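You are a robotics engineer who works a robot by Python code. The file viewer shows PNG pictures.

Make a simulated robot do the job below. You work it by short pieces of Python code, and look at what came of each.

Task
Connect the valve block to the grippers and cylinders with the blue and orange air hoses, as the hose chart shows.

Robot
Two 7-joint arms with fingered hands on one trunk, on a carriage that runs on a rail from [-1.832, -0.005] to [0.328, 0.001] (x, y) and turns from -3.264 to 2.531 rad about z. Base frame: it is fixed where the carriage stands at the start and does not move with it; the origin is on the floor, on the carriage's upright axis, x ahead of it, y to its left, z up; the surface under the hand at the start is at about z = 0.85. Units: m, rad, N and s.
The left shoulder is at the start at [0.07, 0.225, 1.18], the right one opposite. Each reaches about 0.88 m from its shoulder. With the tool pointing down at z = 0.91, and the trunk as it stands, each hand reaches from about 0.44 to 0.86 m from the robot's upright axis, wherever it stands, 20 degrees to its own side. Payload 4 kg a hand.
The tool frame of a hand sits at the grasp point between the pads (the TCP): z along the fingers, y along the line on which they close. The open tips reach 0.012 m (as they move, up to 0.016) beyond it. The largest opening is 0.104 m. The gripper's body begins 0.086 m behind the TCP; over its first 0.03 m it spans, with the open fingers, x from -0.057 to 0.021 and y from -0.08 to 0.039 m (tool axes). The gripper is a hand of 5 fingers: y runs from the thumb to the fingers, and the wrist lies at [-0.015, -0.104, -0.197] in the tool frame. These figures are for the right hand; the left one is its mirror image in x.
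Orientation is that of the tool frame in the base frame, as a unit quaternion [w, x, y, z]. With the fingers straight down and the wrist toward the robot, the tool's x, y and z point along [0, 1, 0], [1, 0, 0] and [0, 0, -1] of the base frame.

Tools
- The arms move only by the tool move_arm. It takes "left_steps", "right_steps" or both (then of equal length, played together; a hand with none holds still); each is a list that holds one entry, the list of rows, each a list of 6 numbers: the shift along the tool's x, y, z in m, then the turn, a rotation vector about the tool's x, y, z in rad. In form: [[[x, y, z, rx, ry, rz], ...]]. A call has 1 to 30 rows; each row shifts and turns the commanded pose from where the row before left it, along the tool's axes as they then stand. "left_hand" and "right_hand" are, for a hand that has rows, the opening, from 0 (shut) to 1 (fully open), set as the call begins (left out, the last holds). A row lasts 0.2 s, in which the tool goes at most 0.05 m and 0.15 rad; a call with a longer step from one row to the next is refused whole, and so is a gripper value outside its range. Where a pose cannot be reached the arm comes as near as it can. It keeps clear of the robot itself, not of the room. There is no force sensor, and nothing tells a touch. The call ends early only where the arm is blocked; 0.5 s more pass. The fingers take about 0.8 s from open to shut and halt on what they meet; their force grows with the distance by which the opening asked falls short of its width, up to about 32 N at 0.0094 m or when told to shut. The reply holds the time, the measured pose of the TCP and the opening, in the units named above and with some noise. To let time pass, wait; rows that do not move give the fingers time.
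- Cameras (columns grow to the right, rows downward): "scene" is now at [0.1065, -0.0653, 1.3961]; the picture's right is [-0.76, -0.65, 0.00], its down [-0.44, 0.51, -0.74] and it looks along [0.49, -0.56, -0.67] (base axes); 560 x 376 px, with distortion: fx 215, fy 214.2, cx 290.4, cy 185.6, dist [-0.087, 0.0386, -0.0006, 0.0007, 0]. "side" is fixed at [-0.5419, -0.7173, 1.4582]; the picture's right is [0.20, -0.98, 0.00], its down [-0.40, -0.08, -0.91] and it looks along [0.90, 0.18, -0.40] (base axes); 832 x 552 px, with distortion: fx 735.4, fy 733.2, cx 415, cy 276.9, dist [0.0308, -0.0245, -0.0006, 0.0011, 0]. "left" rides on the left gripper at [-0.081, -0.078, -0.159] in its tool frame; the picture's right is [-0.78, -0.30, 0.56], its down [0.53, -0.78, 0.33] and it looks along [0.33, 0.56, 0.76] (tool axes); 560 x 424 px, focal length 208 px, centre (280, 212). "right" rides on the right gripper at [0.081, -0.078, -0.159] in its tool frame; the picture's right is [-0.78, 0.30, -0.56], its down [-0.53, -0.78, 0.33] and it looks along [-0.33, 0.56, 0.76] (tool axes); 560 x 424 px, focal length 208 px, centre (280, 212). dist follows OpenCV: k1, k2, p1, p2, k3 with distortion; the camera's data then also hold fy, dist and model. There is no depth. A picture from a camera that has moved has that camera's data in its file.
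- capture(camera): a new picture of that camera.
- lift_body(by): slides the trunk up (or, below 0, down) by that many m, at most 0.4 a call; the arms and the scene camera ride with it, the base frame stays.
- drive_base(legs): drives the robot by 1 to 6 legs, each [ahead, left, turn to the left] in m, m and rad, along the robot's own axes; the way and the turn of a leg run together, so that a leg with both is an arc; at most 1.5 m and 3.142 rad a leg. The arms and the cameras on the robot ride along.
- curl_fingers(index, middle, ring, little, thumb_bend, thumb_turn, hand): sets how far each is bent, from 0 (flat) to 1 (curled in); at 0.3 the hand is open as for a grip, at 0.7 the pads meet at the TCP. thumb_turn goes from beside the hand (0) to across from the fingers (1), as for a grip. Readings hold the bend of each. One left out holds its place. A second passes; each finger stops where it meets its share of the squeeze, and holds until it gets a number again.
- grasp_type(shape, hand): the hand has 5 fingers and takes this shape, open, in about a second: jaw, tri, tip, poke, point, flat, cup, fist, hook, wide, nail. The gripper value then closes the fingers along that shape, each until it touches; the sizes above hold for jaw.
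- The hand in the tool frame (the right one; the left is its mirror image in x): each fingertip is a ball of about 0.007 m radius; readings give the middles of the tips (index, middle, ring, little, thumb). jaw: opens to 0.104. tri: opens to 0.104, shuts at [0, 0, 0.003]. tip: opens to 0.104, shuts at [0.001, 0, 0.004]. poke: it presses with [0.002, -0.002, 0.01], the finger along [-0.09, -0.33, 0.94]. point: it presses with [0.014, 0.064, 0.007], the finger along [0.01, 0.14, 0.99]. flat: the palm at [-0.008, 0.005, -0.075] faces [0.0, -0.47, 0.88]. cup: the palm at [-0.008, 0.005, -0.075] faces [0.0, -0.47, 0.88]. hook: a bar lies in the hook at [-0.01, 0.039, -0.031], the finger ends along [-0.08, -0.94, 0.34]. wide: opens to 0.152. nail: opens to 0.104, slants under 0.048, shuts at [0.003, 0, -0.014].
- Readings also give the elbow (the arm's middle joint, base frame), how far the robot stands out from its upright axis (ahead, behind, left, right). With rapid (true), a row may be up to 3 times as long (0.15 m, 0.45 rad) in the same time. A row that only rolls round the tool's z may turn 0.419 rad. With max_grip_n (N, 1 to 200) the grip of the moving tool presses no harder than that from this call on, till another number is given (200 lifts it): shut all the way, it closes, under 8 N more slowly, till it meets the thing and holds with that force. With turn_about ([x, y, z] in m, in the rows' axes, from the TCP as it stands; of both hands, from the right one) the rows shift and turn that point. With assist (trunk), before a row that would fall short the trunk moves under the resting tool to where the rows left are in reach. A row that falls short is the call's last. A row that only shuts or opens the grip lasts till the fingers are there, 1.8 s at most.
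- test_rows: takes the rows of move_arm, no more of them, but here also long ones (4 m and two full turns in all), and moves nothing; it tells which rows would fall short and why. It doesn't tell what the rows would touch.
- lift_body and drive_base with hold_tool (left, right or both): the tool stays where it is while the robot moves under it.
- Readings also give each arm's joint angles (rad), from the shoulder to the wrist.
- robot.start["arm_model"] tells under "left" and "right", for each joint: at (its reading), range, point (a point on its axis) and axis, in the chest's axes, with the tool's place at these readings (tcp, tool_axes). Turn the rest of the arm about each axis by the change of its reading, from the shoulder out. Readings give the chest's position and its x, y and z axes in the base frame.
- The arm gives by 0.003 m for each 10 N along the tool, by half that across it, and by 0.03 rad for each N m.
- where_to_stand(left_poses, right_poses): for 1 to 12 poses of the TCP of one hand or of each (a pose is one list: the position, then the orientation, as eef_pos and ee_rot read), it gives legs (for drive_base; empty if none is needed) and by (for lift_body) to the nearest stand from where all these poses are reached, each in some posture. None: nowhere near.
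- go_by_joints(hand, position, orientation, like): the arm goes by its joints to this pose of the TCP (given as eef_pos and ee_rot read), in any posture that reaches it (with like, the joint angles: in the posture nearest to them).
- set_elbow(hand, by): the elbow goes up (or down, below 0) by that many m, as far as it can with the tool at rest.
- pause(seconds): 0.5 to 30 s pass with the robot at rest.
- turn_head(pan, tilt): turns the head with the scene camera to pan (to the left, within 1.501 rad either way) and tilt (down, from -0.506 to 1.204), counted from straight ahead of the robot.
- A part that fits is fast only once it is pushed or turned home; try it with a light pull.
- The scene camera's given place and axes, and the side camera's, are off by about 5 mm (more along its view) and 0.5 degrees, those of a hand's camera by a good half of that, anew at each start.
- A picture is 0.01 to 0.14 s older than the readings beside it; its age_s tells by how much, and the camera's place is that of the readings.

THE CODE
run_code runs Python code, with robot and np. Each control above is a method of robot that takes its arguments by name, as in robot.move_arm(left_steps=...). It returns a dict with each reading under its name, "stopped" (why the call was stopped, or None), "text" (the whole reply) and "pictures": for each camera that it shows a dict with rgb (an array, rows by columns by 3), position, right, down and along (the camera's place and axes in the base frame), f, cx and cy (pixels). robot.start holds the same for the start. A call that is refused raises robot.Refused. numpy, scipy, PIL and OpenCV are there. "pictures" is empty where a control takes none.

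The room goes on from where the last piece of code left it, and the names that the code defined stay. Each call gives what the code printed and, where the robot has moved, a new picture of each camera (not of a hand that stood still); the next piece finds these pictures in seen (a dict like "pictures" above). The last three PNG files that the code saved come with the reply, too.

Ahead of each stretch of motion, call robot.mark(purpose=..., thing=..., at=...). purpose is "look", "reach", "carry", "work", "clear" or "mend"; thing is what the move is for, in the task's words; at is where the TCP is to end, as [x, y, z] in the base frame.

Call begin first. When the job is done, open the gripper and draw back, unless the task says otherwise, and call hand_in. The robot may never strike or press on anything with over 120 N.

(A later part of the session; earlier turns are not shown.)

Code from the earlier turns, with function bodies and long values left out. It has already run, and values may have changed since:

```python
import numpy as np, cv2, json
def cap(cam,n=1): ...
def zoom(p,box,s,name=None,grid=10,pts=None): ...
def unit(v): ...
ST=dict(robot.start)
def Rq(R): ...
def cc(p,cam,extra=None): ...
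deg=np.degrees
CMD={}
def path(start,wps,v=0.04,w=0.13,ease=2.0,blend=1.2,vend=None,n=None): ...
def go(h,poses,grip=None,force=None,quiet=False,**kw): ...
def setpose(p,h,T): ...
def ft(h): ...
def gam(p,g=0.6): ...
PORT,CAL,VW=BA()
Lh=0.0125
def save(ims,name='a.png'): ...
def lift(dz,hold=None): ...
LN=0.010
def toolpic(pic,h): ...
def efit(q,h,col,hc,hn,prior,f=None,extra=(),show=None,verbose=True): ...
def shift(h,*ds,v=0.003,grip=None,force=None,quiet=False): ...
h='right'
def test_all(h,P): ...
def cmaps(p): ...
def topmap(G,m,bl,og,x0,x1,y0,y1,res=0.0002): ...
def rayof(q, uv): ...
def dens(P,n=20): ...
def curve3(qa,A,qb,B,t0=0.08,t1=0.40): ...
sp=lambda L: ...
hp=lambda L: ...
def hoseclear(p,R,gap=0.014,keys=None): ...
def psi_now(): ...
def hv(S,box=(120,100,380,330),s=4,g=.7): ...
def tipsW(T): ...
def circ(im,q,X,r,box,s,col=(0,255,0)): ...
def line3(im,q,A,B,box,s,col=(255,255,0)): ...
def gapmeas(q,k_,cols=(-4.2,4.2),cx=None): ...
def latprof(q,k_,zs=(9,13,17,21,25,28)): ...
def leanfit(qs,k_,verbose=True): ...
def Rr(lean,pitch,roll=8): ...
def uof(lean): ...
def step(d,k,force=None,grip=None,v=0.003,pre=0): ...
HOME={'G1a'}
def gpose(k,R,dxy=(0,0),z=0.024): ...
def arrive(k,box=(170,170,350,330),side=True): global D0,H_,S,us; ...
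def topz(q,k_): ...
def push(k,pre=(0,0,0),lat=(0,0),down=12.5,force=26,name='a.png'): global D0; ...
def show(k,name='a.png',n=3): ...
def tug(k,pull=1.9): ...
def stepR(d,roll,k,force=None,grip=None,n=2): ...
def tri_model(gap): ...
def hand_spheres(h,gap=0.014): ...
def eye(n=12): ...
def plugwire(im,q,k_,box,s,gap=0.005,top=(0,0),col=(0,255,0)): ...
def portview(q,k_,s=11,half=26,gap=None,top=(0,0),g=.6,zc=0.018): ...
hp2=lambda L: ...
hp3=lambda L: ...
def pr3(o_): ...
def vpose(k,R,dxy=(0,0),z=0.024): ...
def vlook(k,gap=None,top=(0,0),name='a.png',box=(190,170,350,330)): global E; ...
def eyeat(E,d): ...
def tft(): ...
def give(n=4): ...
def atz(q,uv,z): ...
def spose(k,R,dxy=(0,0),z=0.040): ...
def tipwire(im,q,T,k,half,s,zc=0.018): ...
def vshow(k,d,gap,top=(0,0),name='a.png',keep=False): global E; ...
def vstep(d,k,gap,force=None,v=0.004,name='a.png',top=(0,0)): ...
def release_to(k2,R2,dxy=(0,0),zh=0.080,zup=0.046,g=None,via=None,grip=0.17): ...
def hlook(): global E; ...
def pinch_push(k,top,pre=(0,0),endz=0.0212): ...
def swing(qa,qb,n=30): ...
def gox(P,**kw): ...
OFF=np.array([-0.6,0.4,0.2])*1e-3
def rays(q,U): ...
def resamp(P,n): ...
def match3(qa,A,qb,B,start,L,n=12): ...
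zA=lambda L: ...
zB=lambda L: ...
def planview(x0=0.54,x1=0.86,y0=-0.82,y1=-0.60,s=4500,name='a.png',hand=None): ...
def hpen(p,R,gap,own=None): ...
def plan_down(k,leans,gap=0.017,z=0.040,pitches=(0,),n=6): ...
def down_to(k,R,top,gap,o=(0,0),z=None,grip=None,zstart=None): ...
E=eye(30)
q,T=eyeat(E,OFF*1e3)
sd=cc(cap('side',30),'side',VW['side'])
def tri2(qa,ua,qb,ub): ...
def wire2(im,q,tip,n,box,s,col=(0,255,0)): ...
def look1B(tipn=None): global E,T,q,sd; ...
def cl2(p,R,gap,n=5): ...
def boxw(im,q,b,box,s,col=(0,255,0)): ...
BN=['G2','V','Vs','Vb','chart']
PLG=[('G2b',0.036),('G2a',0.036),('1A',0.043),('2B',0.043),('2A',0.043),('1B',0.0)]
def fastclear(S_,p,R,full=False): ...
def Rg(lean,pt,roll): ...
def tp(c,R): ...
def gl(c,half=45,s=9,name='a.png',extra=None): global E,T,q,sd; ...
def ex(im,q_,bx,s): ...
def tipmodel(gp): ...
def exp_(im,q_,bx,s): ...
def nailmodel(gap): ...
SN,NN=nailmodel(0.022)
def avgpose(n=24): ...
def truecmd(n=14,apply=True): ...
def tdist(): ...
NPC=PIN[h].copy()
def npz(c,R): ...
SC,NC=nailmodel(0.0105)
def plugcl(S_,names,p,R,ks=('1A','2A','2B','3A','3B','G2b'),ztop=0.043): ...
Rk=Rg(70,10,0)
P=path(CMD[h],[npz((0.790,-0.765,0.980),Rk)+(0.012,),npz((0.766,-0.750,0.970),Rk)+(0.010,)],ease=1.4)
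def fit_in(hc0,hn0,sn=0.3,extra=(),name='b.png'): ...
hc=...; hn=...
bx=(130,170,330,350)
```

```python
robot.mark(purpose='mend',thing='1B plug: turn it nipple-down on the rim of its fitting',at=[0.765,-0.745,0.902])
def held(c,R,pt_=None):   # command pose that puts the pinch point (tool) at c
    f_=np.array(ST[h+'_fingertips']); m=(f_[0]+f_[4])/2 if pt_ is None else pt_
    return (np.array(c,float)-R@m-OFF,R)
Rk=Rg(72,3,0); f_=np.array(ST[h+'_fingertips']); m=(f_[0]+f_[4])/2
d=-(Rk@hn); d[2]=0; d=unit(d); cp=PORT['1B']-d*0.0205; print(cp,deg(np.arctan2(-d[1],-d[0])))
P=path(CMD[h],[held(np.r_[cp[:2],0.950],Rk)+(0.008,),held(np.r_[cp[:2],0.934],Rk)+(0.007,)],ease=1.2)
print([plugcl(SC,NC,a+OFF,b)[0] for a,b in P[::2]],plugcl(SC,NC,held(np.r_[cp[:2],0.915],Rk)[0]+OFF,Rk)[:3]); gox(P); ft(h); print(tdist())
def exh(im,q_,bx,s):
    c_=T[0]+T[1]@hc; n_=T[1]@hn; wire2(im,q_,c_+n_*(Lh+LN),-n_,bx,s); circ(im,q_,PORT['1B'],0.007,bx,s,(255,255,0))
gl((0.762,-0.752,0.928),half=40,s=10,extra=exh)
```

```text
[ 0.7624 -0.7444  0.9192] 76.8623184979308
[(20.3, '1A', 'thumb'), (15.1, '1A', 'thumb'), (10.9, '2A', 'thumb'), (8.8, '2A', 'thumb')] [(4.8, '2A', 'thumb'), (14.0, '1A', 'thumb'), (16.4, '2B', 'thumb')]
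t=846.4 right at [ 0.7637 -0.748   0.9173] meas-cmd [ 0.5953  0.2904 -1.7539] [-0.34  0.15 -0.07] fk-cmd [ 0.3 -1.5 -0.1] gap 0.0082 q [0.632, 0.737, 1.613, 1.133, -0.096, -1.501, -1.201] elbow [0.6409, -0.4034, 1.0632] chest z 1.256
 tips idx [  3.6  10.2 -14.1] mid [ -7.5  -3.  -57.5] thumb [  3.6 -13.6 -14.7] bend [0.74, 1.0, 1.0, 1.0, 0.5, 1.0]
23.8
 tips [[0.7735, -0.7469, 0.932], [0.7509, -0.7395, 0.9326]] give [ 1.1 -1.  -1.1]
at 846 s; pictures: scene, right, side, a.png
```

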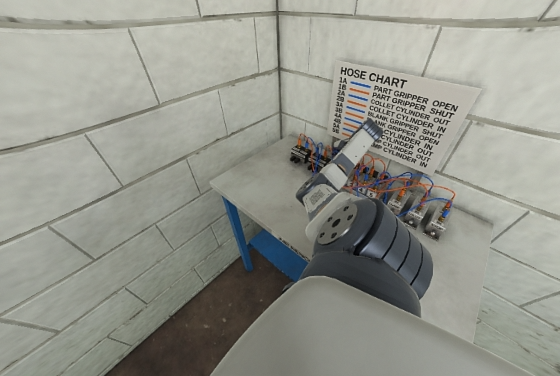

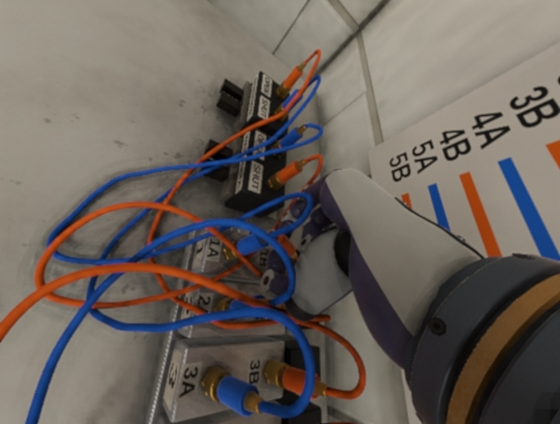

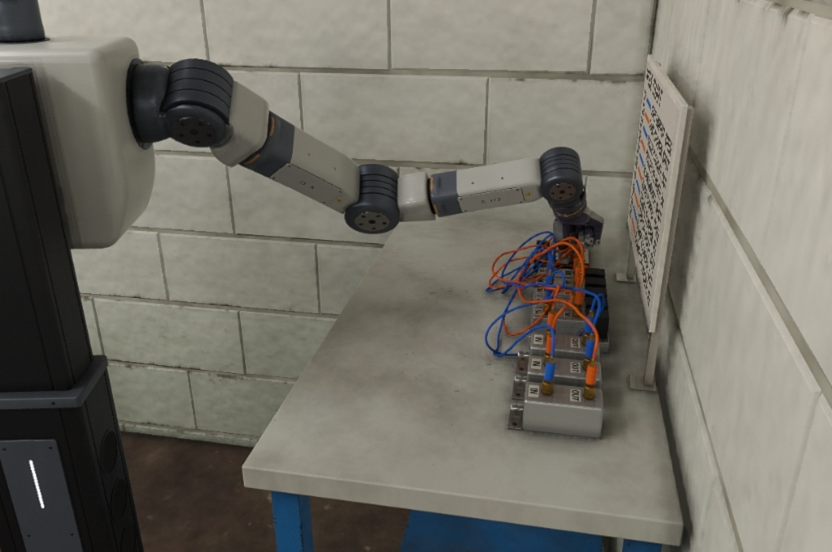

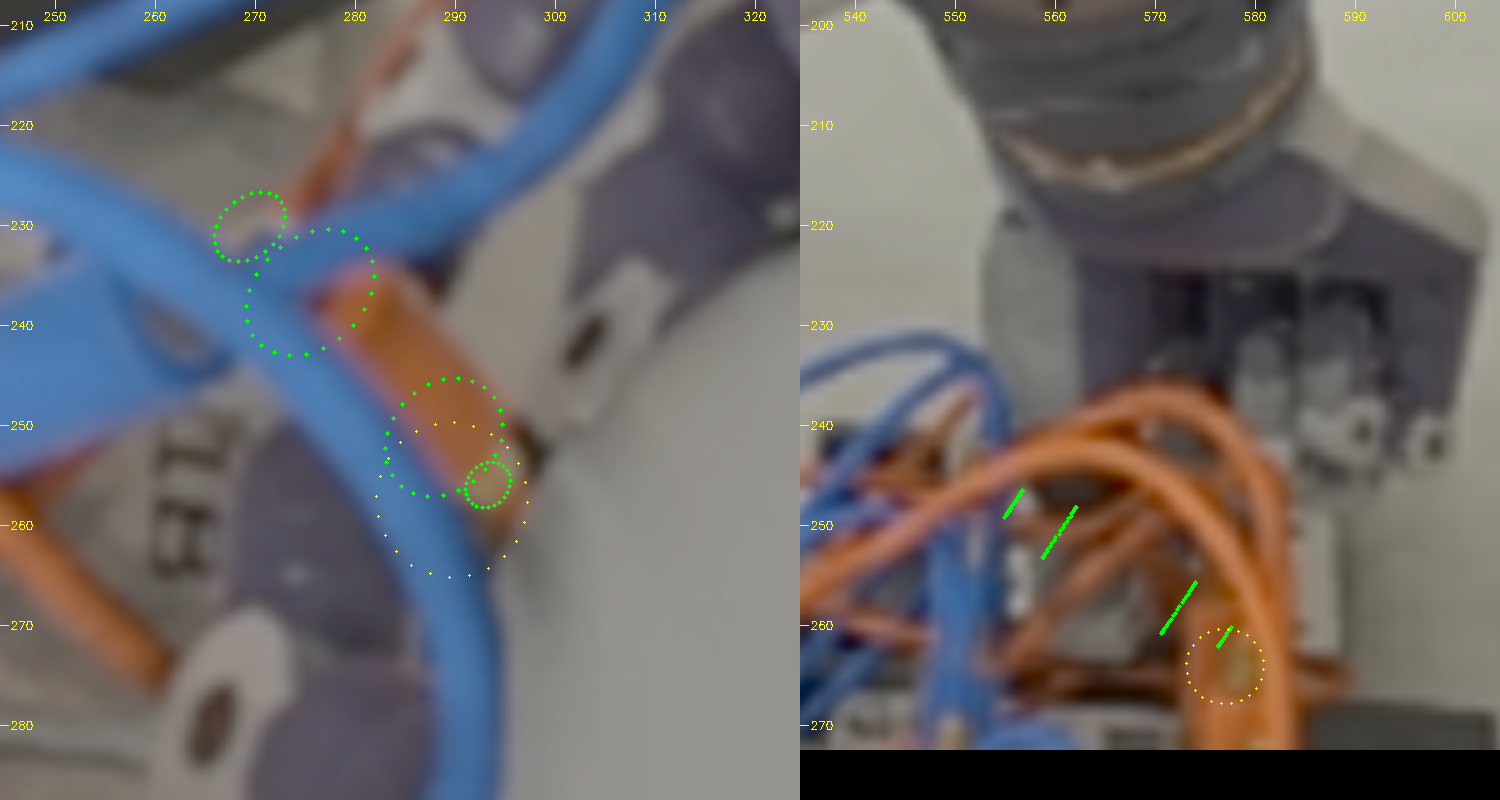

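```python
shift(h,(-0.5,0,-10),v=0.003,quiet=True); ft(h); print(tdist())
gl((0.762,-0.752,0.922),half=40,s=10,extra=exh)
```

```text
tips idx [  3.5   7.5 -13.8] mid [ -7.5  -3.  -57.5] thumb [  3.   -8.2 -17.3] bend [0.76, 1.0, 1.0, 1.0, 1.0, 1.0]
16.1
 tips [[0.7704, -0.7462, 0.9224], [0.7554, -0.7416, 0.9259]] give [-0.3 -1.6 -0.5]
at 848 s; pictures: scene, right, side, a.png
```

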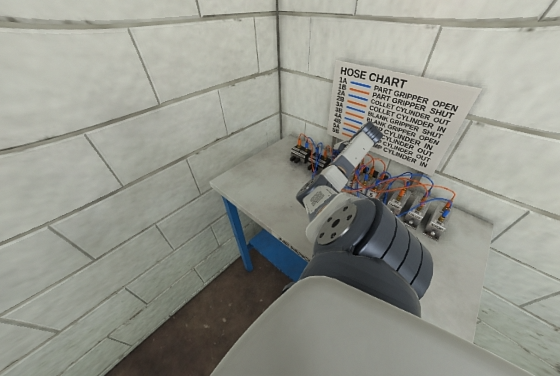

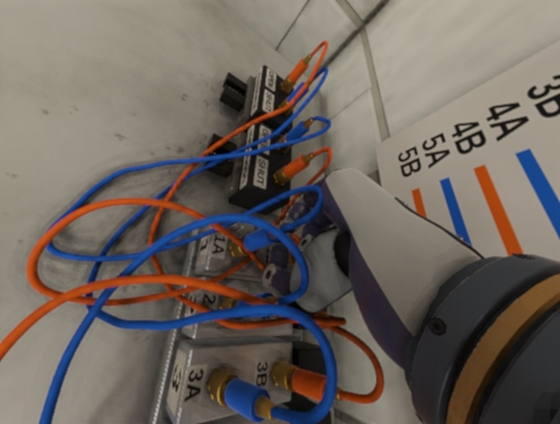

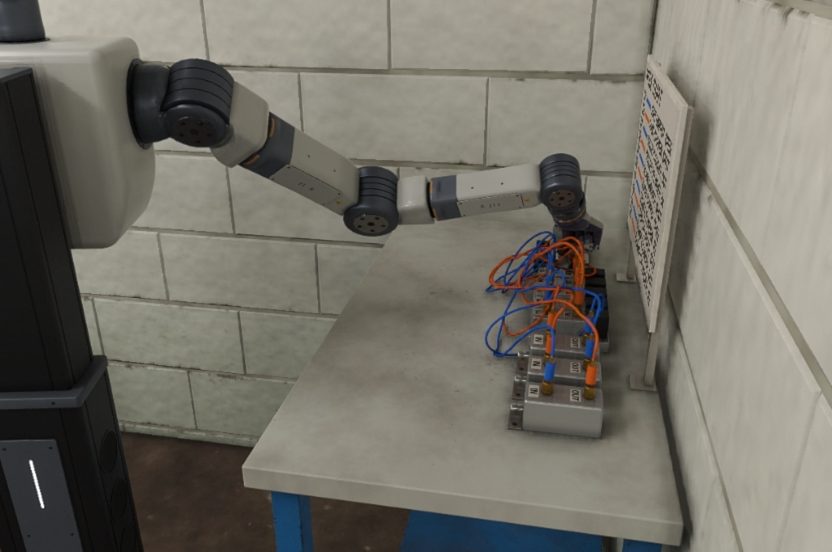

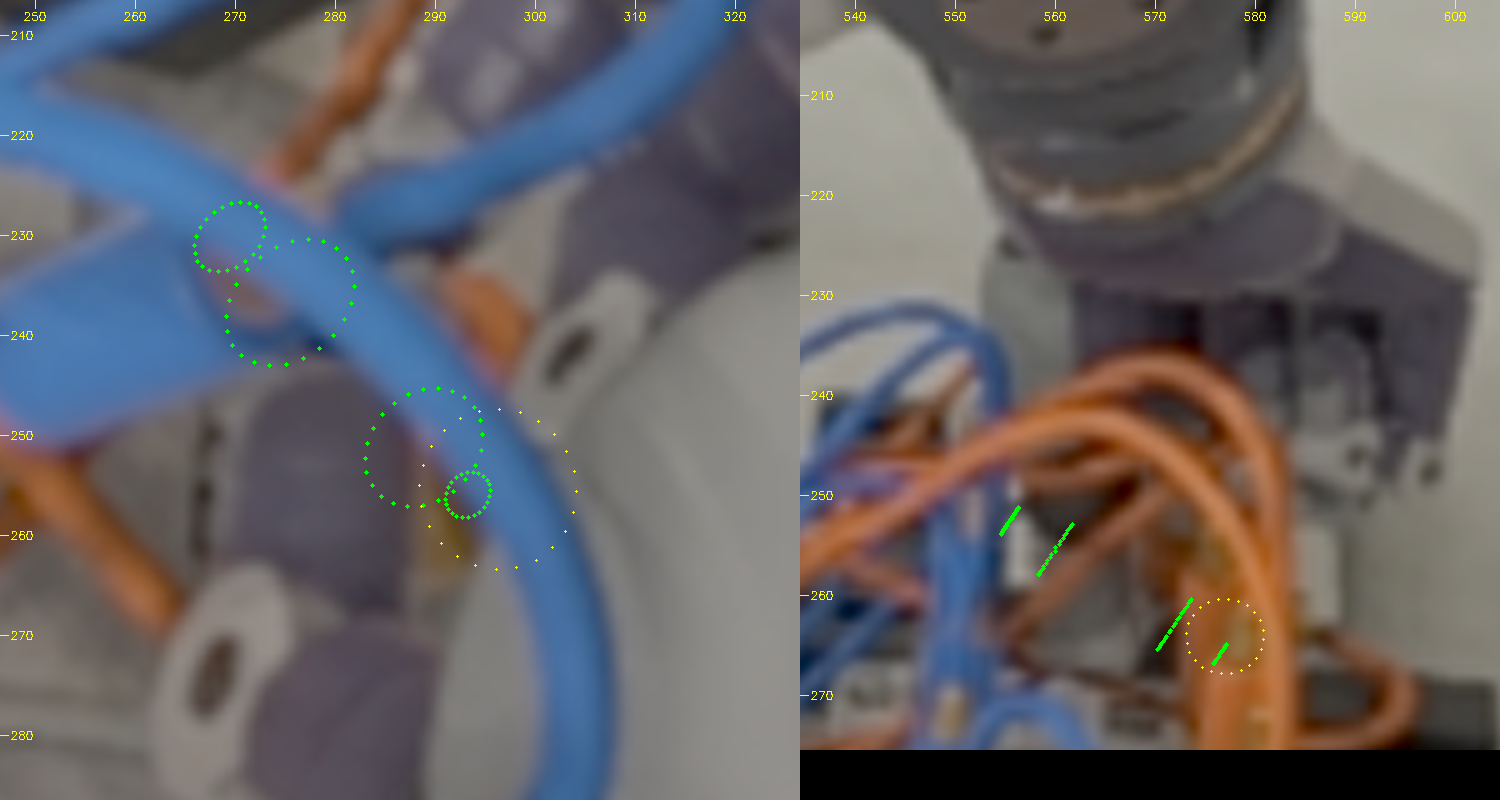

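```python
E=eye(24); q,T=eyeat(E,OFF*1e3); sd=cc(cap('side',30),'side',VW['side'])
save([zoom(gam(q,.45),(262,205,322,275),14,grid=10),zoom(gam(sd,.5),(548,232,604,284),18,grid=10)],'a.png')
print(ST[h+'_finger_gap'],ST[h+'_bend'],[k_ for k_ in ST.keys() if 'right' in k_])
for uv in ((295,238),(291,262)):
    print([((atz(q,uv,z)-PORT['1B'])*1e3).round(1).tolist() for z in (0.906,0.915,0.925,0.935)])
```

```text
0.0026 [0.76, 1.0, 1.0, 1.0, 1.0, 1.0] ['right_eef_pos', 'right_ee_rot', 'right_finger_gap', 'right_shape', 'right_bend', 'right_fingertips', 'right_joint angles', 'right_elbow', "right joints allow a turn about the tool's z of", 'stopped in row 27 (right hand)', 'right hand out of reach, approached as far as the arm can']
[[21.3, -9.6, -13.2], [17.6, -2.0, -4.2], [13.5, 6.4, 5.8], [9.4, 14.7, 15.8]]
[[-3.4, -5.3, -13.2], [-5.6, 2.0, -4.2], [-8.2, 10.1, 5.8], [-10.7, 18.2, 15.8]]
at 848 s; pictures: a.png
```

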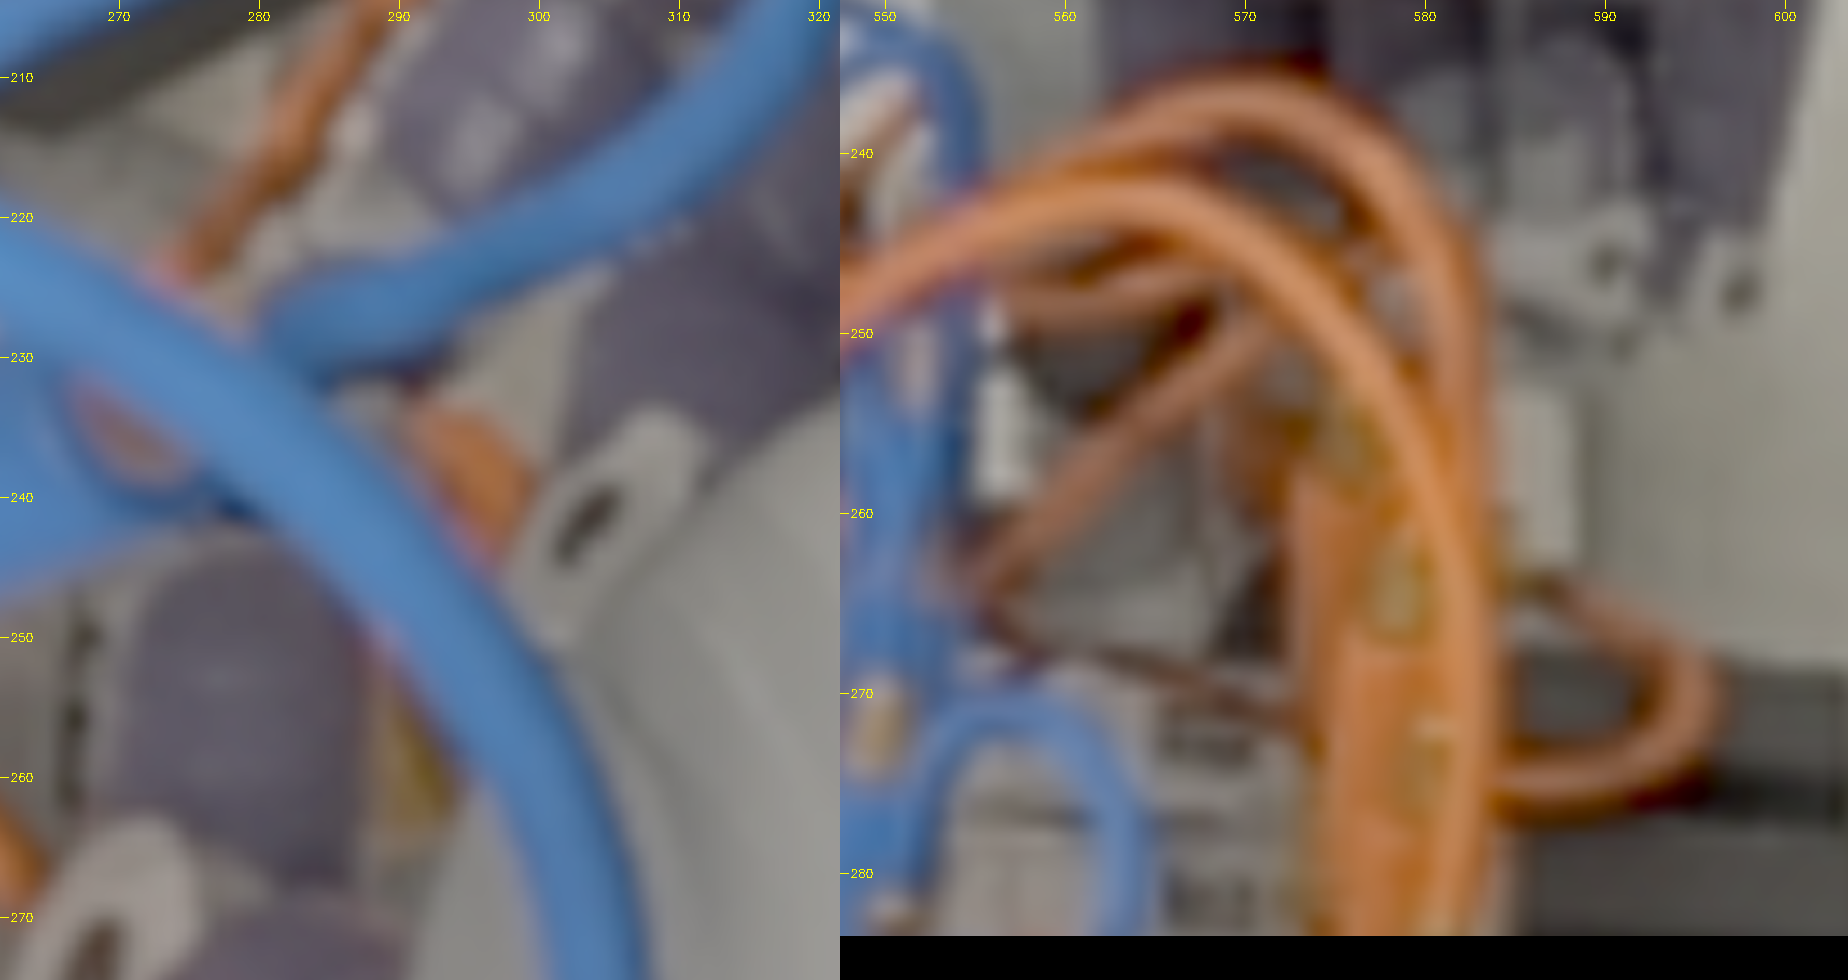

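```python
A,B=tri2(q,(292.5,239.5),sd,(570.5,256)); print(((A-PORT['1B'])*1e3).round(1),((B-PORT['1B'])*1e3).round(1))
robot.mark(purpose='mend',thing='1B plug lying on its fitting: grip its body again',at=[0.761,-0.765,0.911])
Rk=Rg(70,-6,0); NO=np.array([0.002,0,-0.0144])
p0,R0=CMD[h]; tgt=held(PORT['1B']+[0.0035,-0.0015,0.0078],Rk,NO)
P=[(p0+[0,-0.0005,0.001],R0)]+path((p0+[0,-0.0005,0.001],R0),[tgt],v=0.007,ease=1)
print([plugcl(SN,NN,a+OFF,b)[0] for a,b in P[::2]],[round(float(fastclear(SN,a+OFF,b))*1e3,1) for a,b in P]); print(test_all(h,P)[:80]); o,ix=fastclear(SN,tgt[0]+OFF,Rk,True); print([(n_,round(float(a)*1e3,1),NN[i]) for a,n_,i in sorted(zip(o,BN+[a for a,b in PLG],ix))[:4]])
```

```text
[ 9.4 13.4 10.9] [ 9.6 12.8 11.5]
[(4.2, '2A', 'thumb'), (4.7, '2B', 'thumb'), (-4.7, '2B', 'thumb')] [1.5, 4.8, 2.9, -4.7, -7.3]
every row is in reach
right fingertips at the last pose, as now bent (base frame
[('2B', -7.3, 'thumb'), ('1B', 3.5, 'thumb'), ('Vs', 14.0, 'index'), ('chart', 15.2, 'little')]
at 848 s; pictures: scene, side
```

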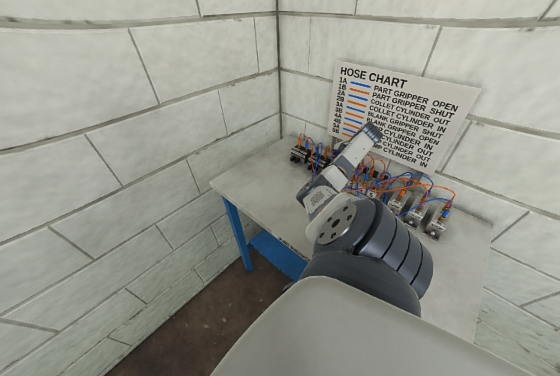

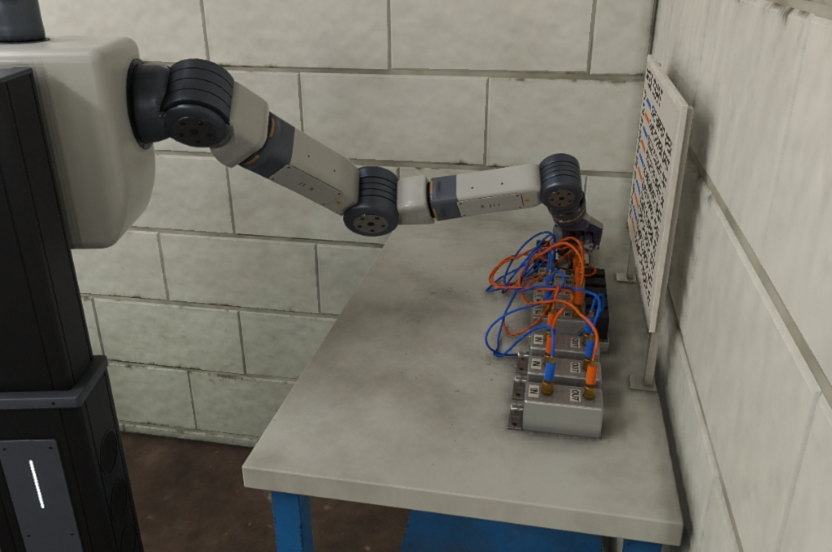

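```python
S2,N2=nailmodel(0.019)
for lean in (55,62,68):
  for pt in (-8,-3):
    for roll in (4,9):
        R_=Rg(lean,pt,roll); T_=held(PORT['1B']+[0.0045,0.0005,0.0072],R_,NO); o,ix=fastclear(S2,T_[0]+OFF,R_,True)
        print(lean,pt,roll,plugcl(S2,N2,T_[0]+OFF,R_)[:2],[(n_,round(float(a)*1e3,1),N2[i]) for a,n_,i in sorted(zip(o,BN+[a for a,b in PLG],ix)) if n_ in ('1B','chart')])
```

```text
55 -8 4 [(6.2, '2B', 'thumb'), (18.9, '2A', 'thumb')] [('1B', 3.2, 'thumb'), ('chart', 15.9, 'little')]
55 -8 9 [(6.9, '2B', 'thumb'), (21.0, '2A', 'thumb')] [('1B', 4.3, 'thumb'), ('chart', 12.7, 'little')]
55 -3 4 [(9.0, '2B', 'thumb'), (17.6, '2A', 'thumb')] [('1B', 3.3, 'thumb'), ('chart', 20.6, 'little')]
55 -3 9 [(9.1, '2B', 'thumb'), (20.0, '2A', 'thumb')] [('1B', 4.4, 'thumb'), ('chart', 17.2, 'little')]
62 -8 4 [(2.0, '2B', 'thumb'), (22.0, '2A', 'thumb')] [('1B', 3.0, 'thumb'), ('chart', 14.3, 'little')]
62 -8 9 [(3.1, '2B', 'thumb'), (23.5, '2A', 'thumb')] [('1B', 4.1, 'thumb'), ('chart', 11.7, 'little')]
62 -3 4 [(4.6, '2B', 'thumb'), (20.5, '2A', 'thumb')] [('1B', 3.1, 'thumb'), ('chart', 19.3, 'little')]
62 -3 9 [(5.2, '2B', 'thumb'), (22.6, '2A', 'thumb')] [('1B', 4.2, 'thumb'), ('chart', 16.6, 'little')]
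68 -8 4 [(-1.4, '2B', 'thumb'), (25.2, '2A', 'thumb')] [('1B', 2.9, 'thumb'), ('chart', 13.6, 'little')]
68 -8 9 [(0.2, '2B', 'thumb'), (26.2, '2A', 'thumb')] [('1B', 4.0, 'thumb'), ('chart', 11.6, 'little')]
68 -3 4 [(1.1, '2B', 'thumb'), (23.5, '2A', 'thumb')] [('1B', 2.9, 'thumb'), ('chart', 18.9, 'little')]
68 -3 9 [(2.1, '2B', 'thumb'), (25.2, '2A', 'thumb')] [('1B', 4.1, 'thumb'), ('chart', 16.7, 'little')]
at 848 s; pictures: none, as the robot has not moved
```

```python
Rk=Rg(62,-7,4); tgt=held(PORT['1B']+[0.0045,0.0005,0.0070],Rk,NO)
P=[(p0+[0,-0.0005,0.001],R0)]+path((p0+[0,-0.0005,0.001],R0),[tgt],v=0.007,ease=1)
gox(P,grip=0.185); ft(h); print(tdist())
def ex0(im,q_,bx,s): circ(im,q_,PORT['1B'],0.007,bx,s,(0,255,0))
gl((0.762,-0.762,0.925),half=36,s=11,extra=ex0)
```

```text
t=849.5 right at [ 0.7615 -0.7625  0.9107] meas-cmd [-0.3824  1.4704 -0.8212] [ 0.15  0.14 -0.05] fk-cmd [ 1.6  1.6 -1.5] gap 0.0207 q [0.642, 0.871, 1.663, 0.892, -0.171, -1.464, -0.979] elbow [0.6313, -0.438, 1.0904] chest z 1.2554
 tips idx [  3.6  17.6 -14.1] mid [ -9.3  -3.9 -47.2] thumb [  3.9 -20.6 -13.9] bend [0.72, 0.93, 0.95, 0.96, 0.5, 1.0]
38.2
 tips [[0.7786, -0.7705, 0.9236], [0.7449, -0.7526, 0.926]] give [ 1.2  1.1 -1.3]
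at 850 s; pictures: scene, right, side, a.png
```

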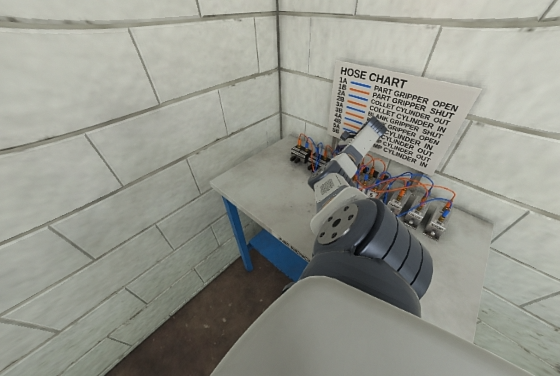

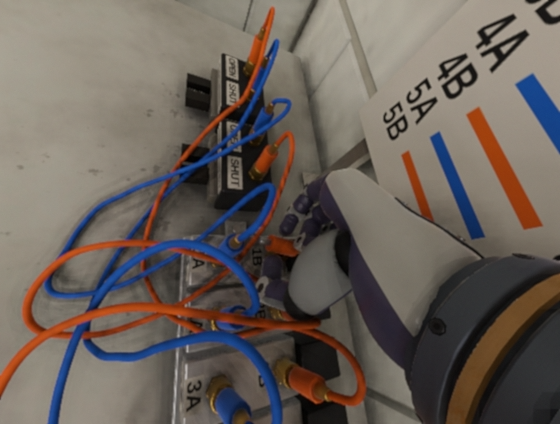

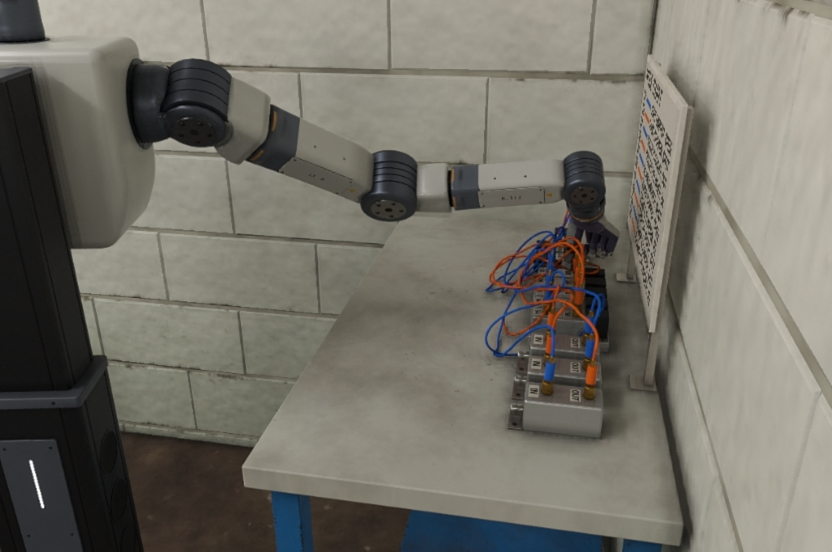

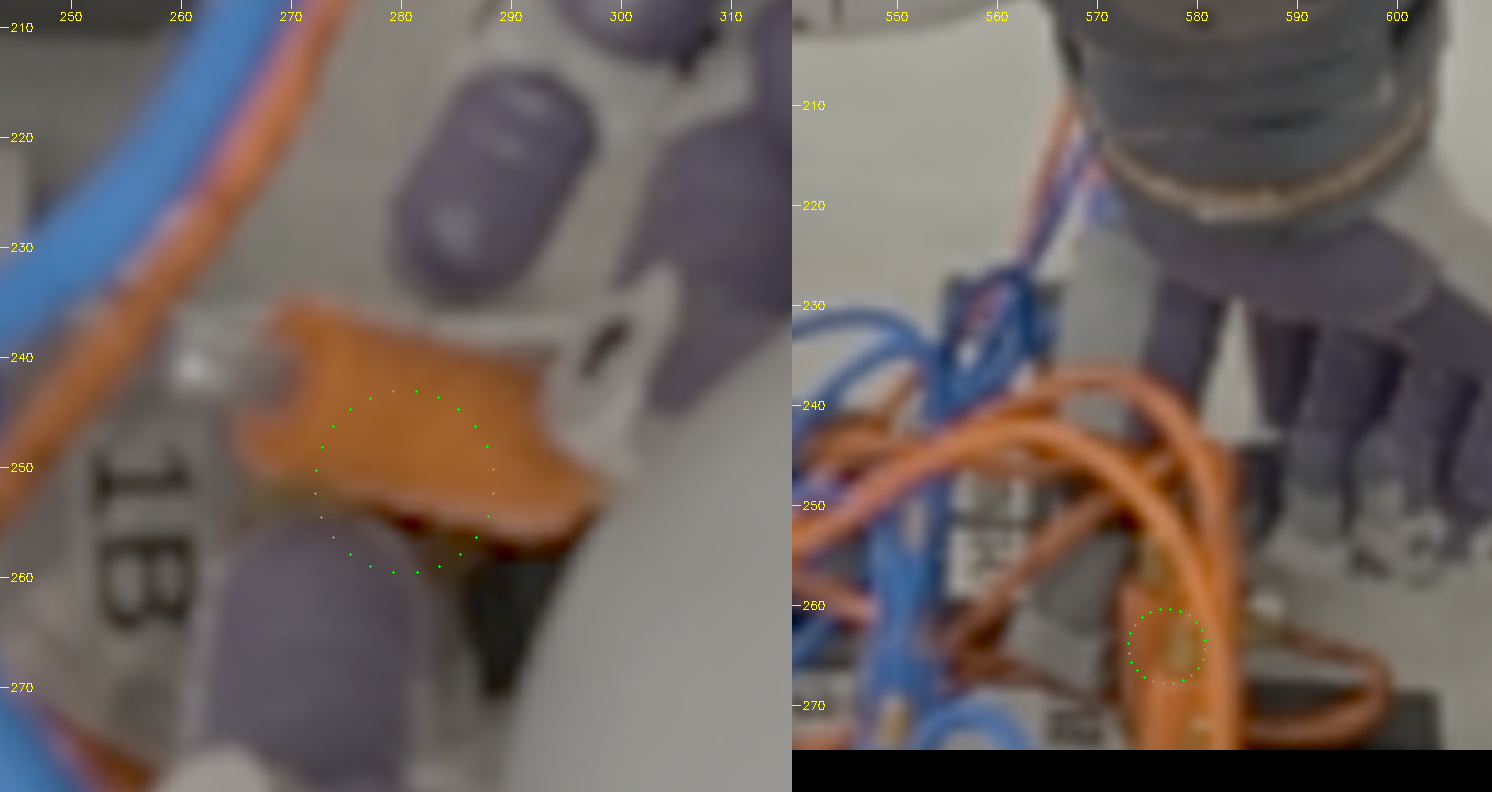

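```python
qq=cc(setpose(E['pc'],h,(CMD[h][0]+OFF+np.array([0.6,0.8,-0.8])*1e-3,CMD[h][1])),h); T=(CMD[h][0]+OFF+np.array([0.6,0.8,-0.8])*1e-3,CMD[h][1])
zc=(PORT['1B'][2]+0.006); c0=T[1].T@(atz(qq,(281,245.5),zc)-T[0]); n0=T[1].T@uof(75); ims=[]
def pri(c,n):
    cw=T[0]+T[1]@c; nw=T[1]@n; return [(cw[2]-zc)/0.0008,nw[2]/0.06]
hc,hn=efit(toolpic(E['pc'],h),h,'o',c0,n0,pri,extra=[(Lh+LN,np.array([261.5,240.5]),1.0)],show=ims); save(ims,'b.png')
print(((T[0]+T[1]@hc-PORT['1B'])*1e3).round(1),(T[1]@hn).round(3),deg(np.arctan2((T[1]@hn)[1],(T[1]@hn)[0])),((tipsW(T)-PORT['1B'])*1e3).round(1)); truecmd(8,apply=False)
```

```text
in hand mm [  1.9  -1.  -14.2] n [ 0.959 -0.28  -0.031] a 91.9 tip [ 23.5  -7.3 -14.9] fat [0.37 0.11] pts 60 3 rms 0.17
[4.2 1.7 6. ] [0.199 0.966 0.167] 78.32857444881625 [[ 21.4  -5.4   4.9]
 [-12.2  12.5   7.4]]
40 resid 0.00042 true-CMD [ 0.3  -0.62 -0.57] [-0.02  0.03 -0.  ]
at 850 s; pictures: scene, side, b.png
```

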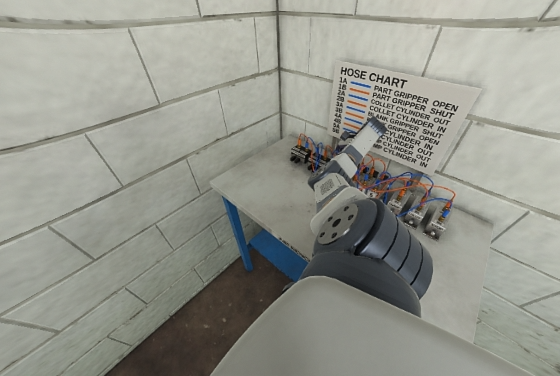

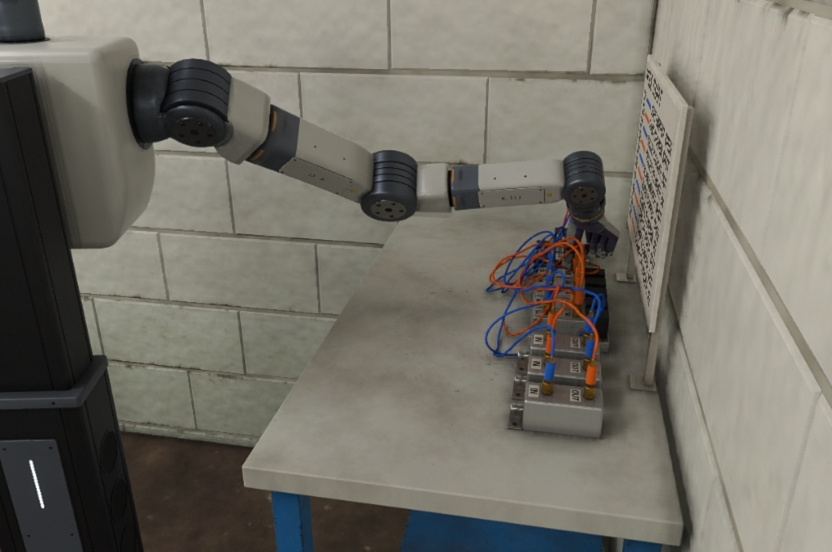

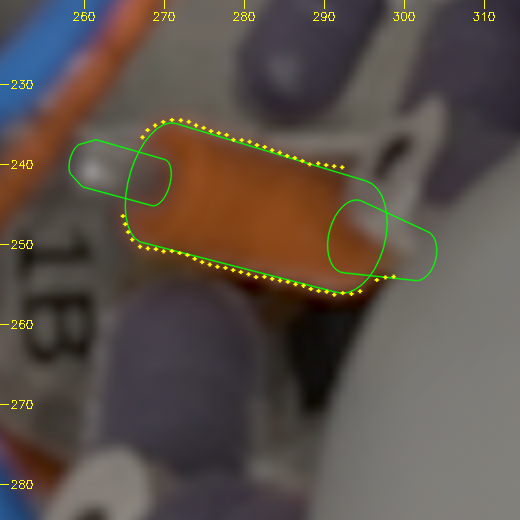

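```python
shift(h,(-0.5,-3.0,-0.2),v=0.004,quiet=True)
go(h,[CMD[h]]*3,grip=0,force=8,quiet=True); ft(h); print(tdist(),give(0)[0].round(1))
gl((0.762,-0.762,0.925),half=36,s=11,extra=ex0)
hc,hn=fit_in(hc+[0.003,0,0],[0.98,-0.15,0],sn=0.2)
```

```text
tips idx [  2.5   8.9 -12.7] mid [ -7.6  -2.9 -57.3] thumb [  5.6 -16.8 -12.5] bend [0.75, 1.0, 1.0, 1.0, 0.5, 1.0]
25.9 [1.3 3.2 0.3]
 tips [[0.7699, -0.7703, 0.924], [0.7486, -0.7557, 0.926]] give [1.3 3.2 0.3]
 in hand mm [ 10.1  -2.8 -23.9] n [ 0.984  0.145 -0.105] a 96.1 tip [ 32.2   0.4 -26.2] fat [0.56 0.41] pts 10 7 rms 0.23
   elev -6.1 pinch along -7.2
at 852 s; pictures: scene, right, side, a.png, b.png
```

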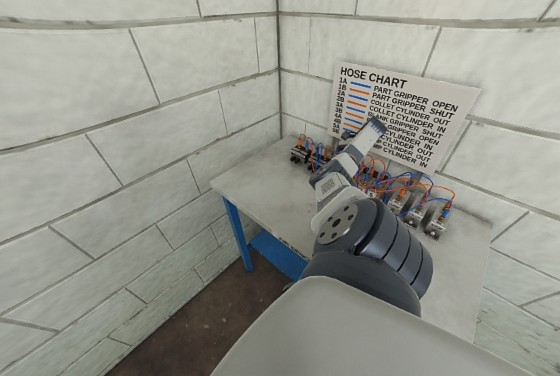

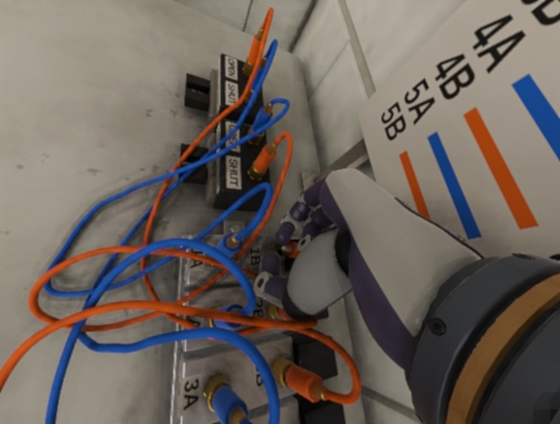

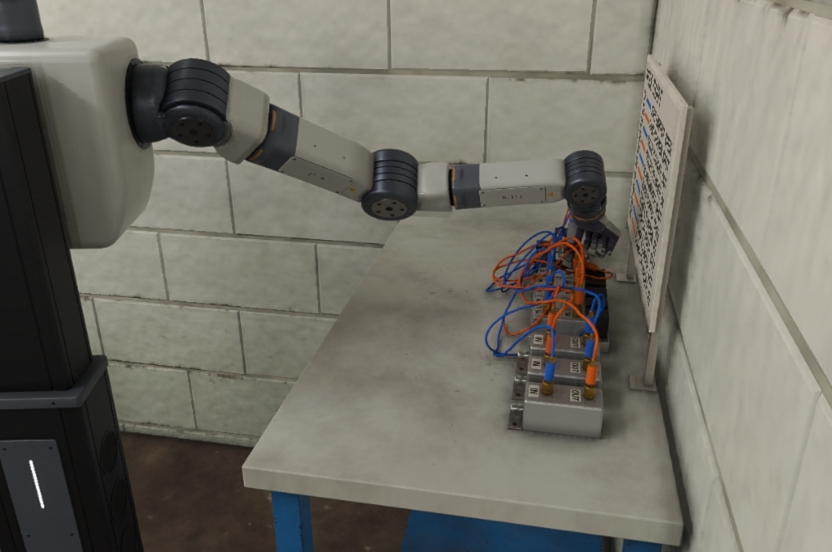

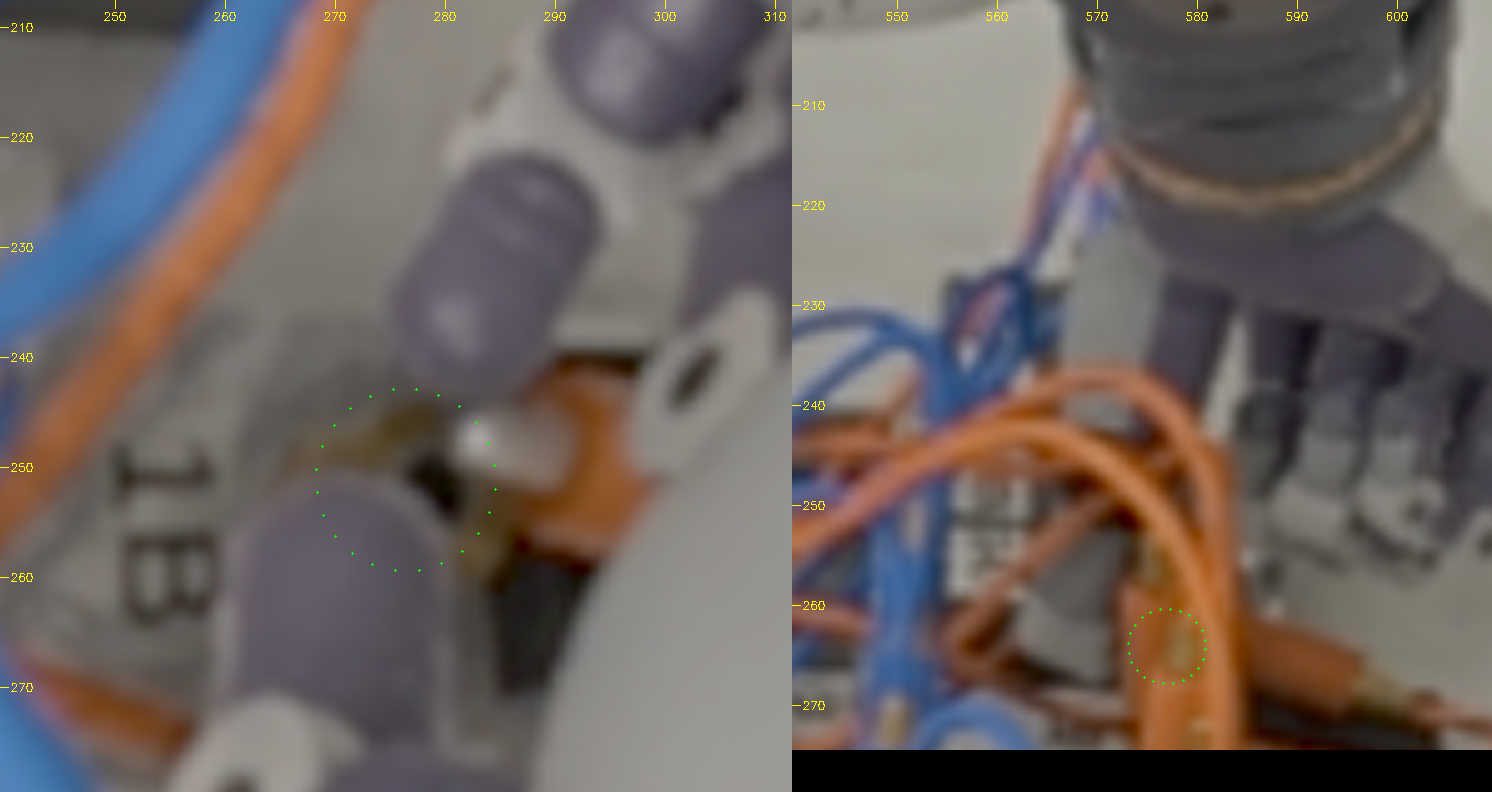

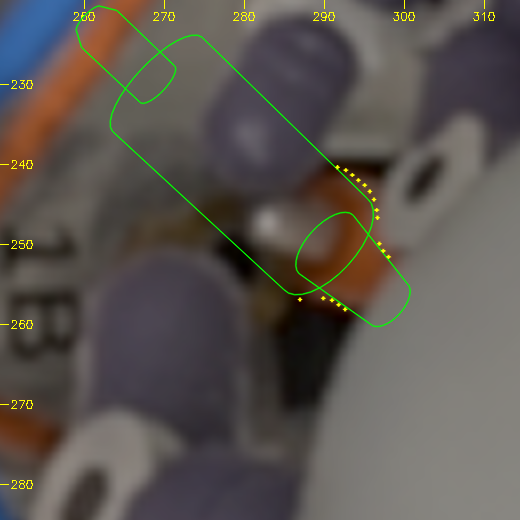

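```python
print([atz(sd,uv,z).round(4).tolist() for uv,z in (((596,268),0.9137),((601,270.3),0.912),((590,273.3),0.9095))], atz(q,(283,247.5),0.9218).round(4),atz(q,(291,249.5),0.919).round(4))
robot.mark(purpose='mend',thing='1B plug lying on the solenoid: grip its body again',at=[0.760,-0.789,0.90])
p0,R0=CMD[h]; Rk=Rg(86,4,0)
P=[(p0+[0,0,0.002],R0)]+path((p0+[0,0,0.002],R0),[held((0.765,-0.766,0.948),Rg(62,-3,4),NO)+(0.010,),held((0.763,-0.780,0.950),Rg(72,2,2),NO)+(0.010,),held((0.761,-0.788,0.940),Rk,NO)+(0.008,)],ease=1)
print([plugcl(SN,NN,a+OFF,b)[0][0] for a,b in P],[round(float(fastclear(SN,a+OFF,b,True)[0][4])*1e3,1) for a,b in P]); print(test_all(h,P)[:80])
T_=held((0.760,-0.789,0.9155),Rk,NO); print(plugcl(SN,NN,T_[0]+OFF,Rk)[:2],fastclear(SN,T_[0]+OFF,Rk,True)[0][4])
```

```text
[[0.7589, -0.7994, 0.9137], [0.7538, -0.8085, 0.912], [0.7416, -0.7887, 0.9095]] [ 0.7603 -0.7697  0.9218] [ 0.7589 -0.779   0.919 ]
[0.2, 1.6, 5.0, 4.4, -0.5, 1.2, 5.0, 8.2] [12.3, 13.3, 15.5, 15.4, 11.0, 8.2, 6.7, 6.2]
every row is in reach
right fingertips at the last pose, as now bent (base frame
[(4.2, '2B', 'thumb'), (34.7, 'G2b', 'index')] 0.005174482224039944
at 852 s; pictures: scene, side
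```

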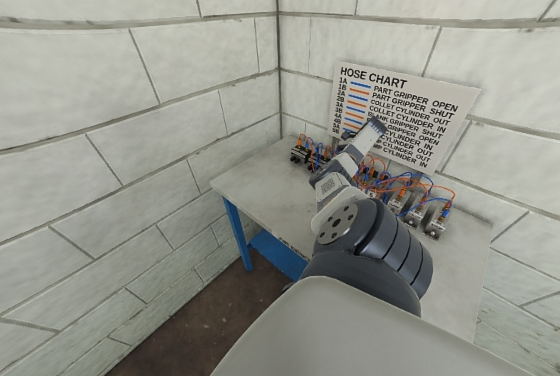

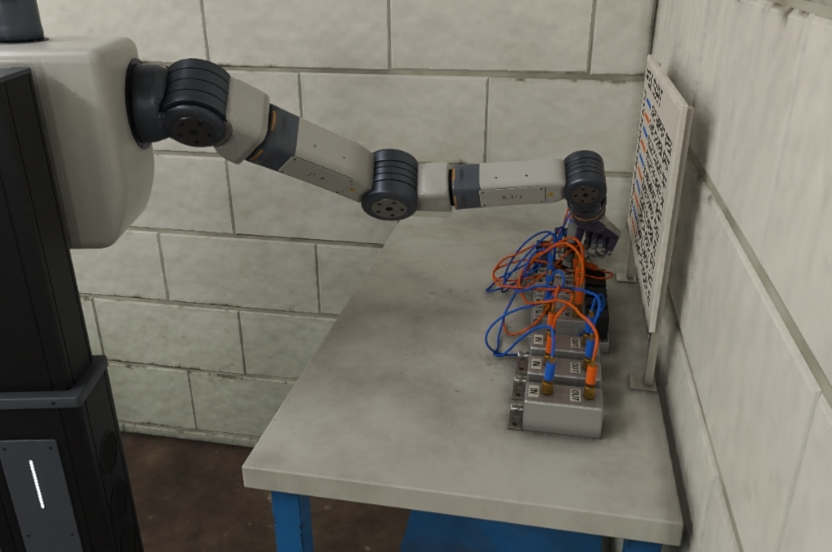

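```python
Rk=Rg(88,5,0)
P=[(p0+[0,0,0.002],R0)]+path((p0+[0,0,0.002],R0),[held((0.766,-0.766,0.950),Rg(62,-3,4),NO)+(0.010,),held((0.766,-0.782,0.953),Rg(72,3,2),NO)+(0.010,),held((0.760,-0.7895,0.936),Rk,NO)+(0.008,)],ease=1)
print([plugcl(SN,NN,a+OFF,b)[0][0] for a,b in P]); gox(P,grip=0.2); ft(h)
def exq(im,q_,bx,s):
    circ(im,q_,PORT['1B'],0.007,bx,s,(0,255,0))
    for X_ in tipsW(T): line3(im,q_,X_,np.r_[X_[:2],0.917],bx,s,(255,255,0))
gl((0.759,-0.787,0.92),half=36,s=11,extra=exq)
```

```text
[0.2, 1.7, 5.2, 6.7, 3.0, 3.3, 4.5, 7.6, 9.1]
t=854.9 right at [ 0.7613 -0.7938  0.9211] meas-cmd [ 0.8133 -0.6545 -0.5291] [-0.02  0.24  0.12] fk-cmd [ 1.6 -1.  -1.2] gap 0.0207 q [0.548, 1.014, 1.663, 0.651, -0.003, -1.436, -1.452] elbow [0.5982, -0.4727, 1.1166] chest z 1.2588
 tips idx [  2.9  18.2 -13.3] mid [ -9.4  -4.  -47.6] thumb [  1.6 -18.4 -14.6] bend [0.72, 0.93, 0.95, 0.96, 0.5, 1.0]
 tips [[0.7782, -0.7893, 0.9337], [0.7416, -0.7892, 0.9351]] give [ 1.8 -1.2 -1.1]
at 855 s; pictures: scene, right, side, a.png
```

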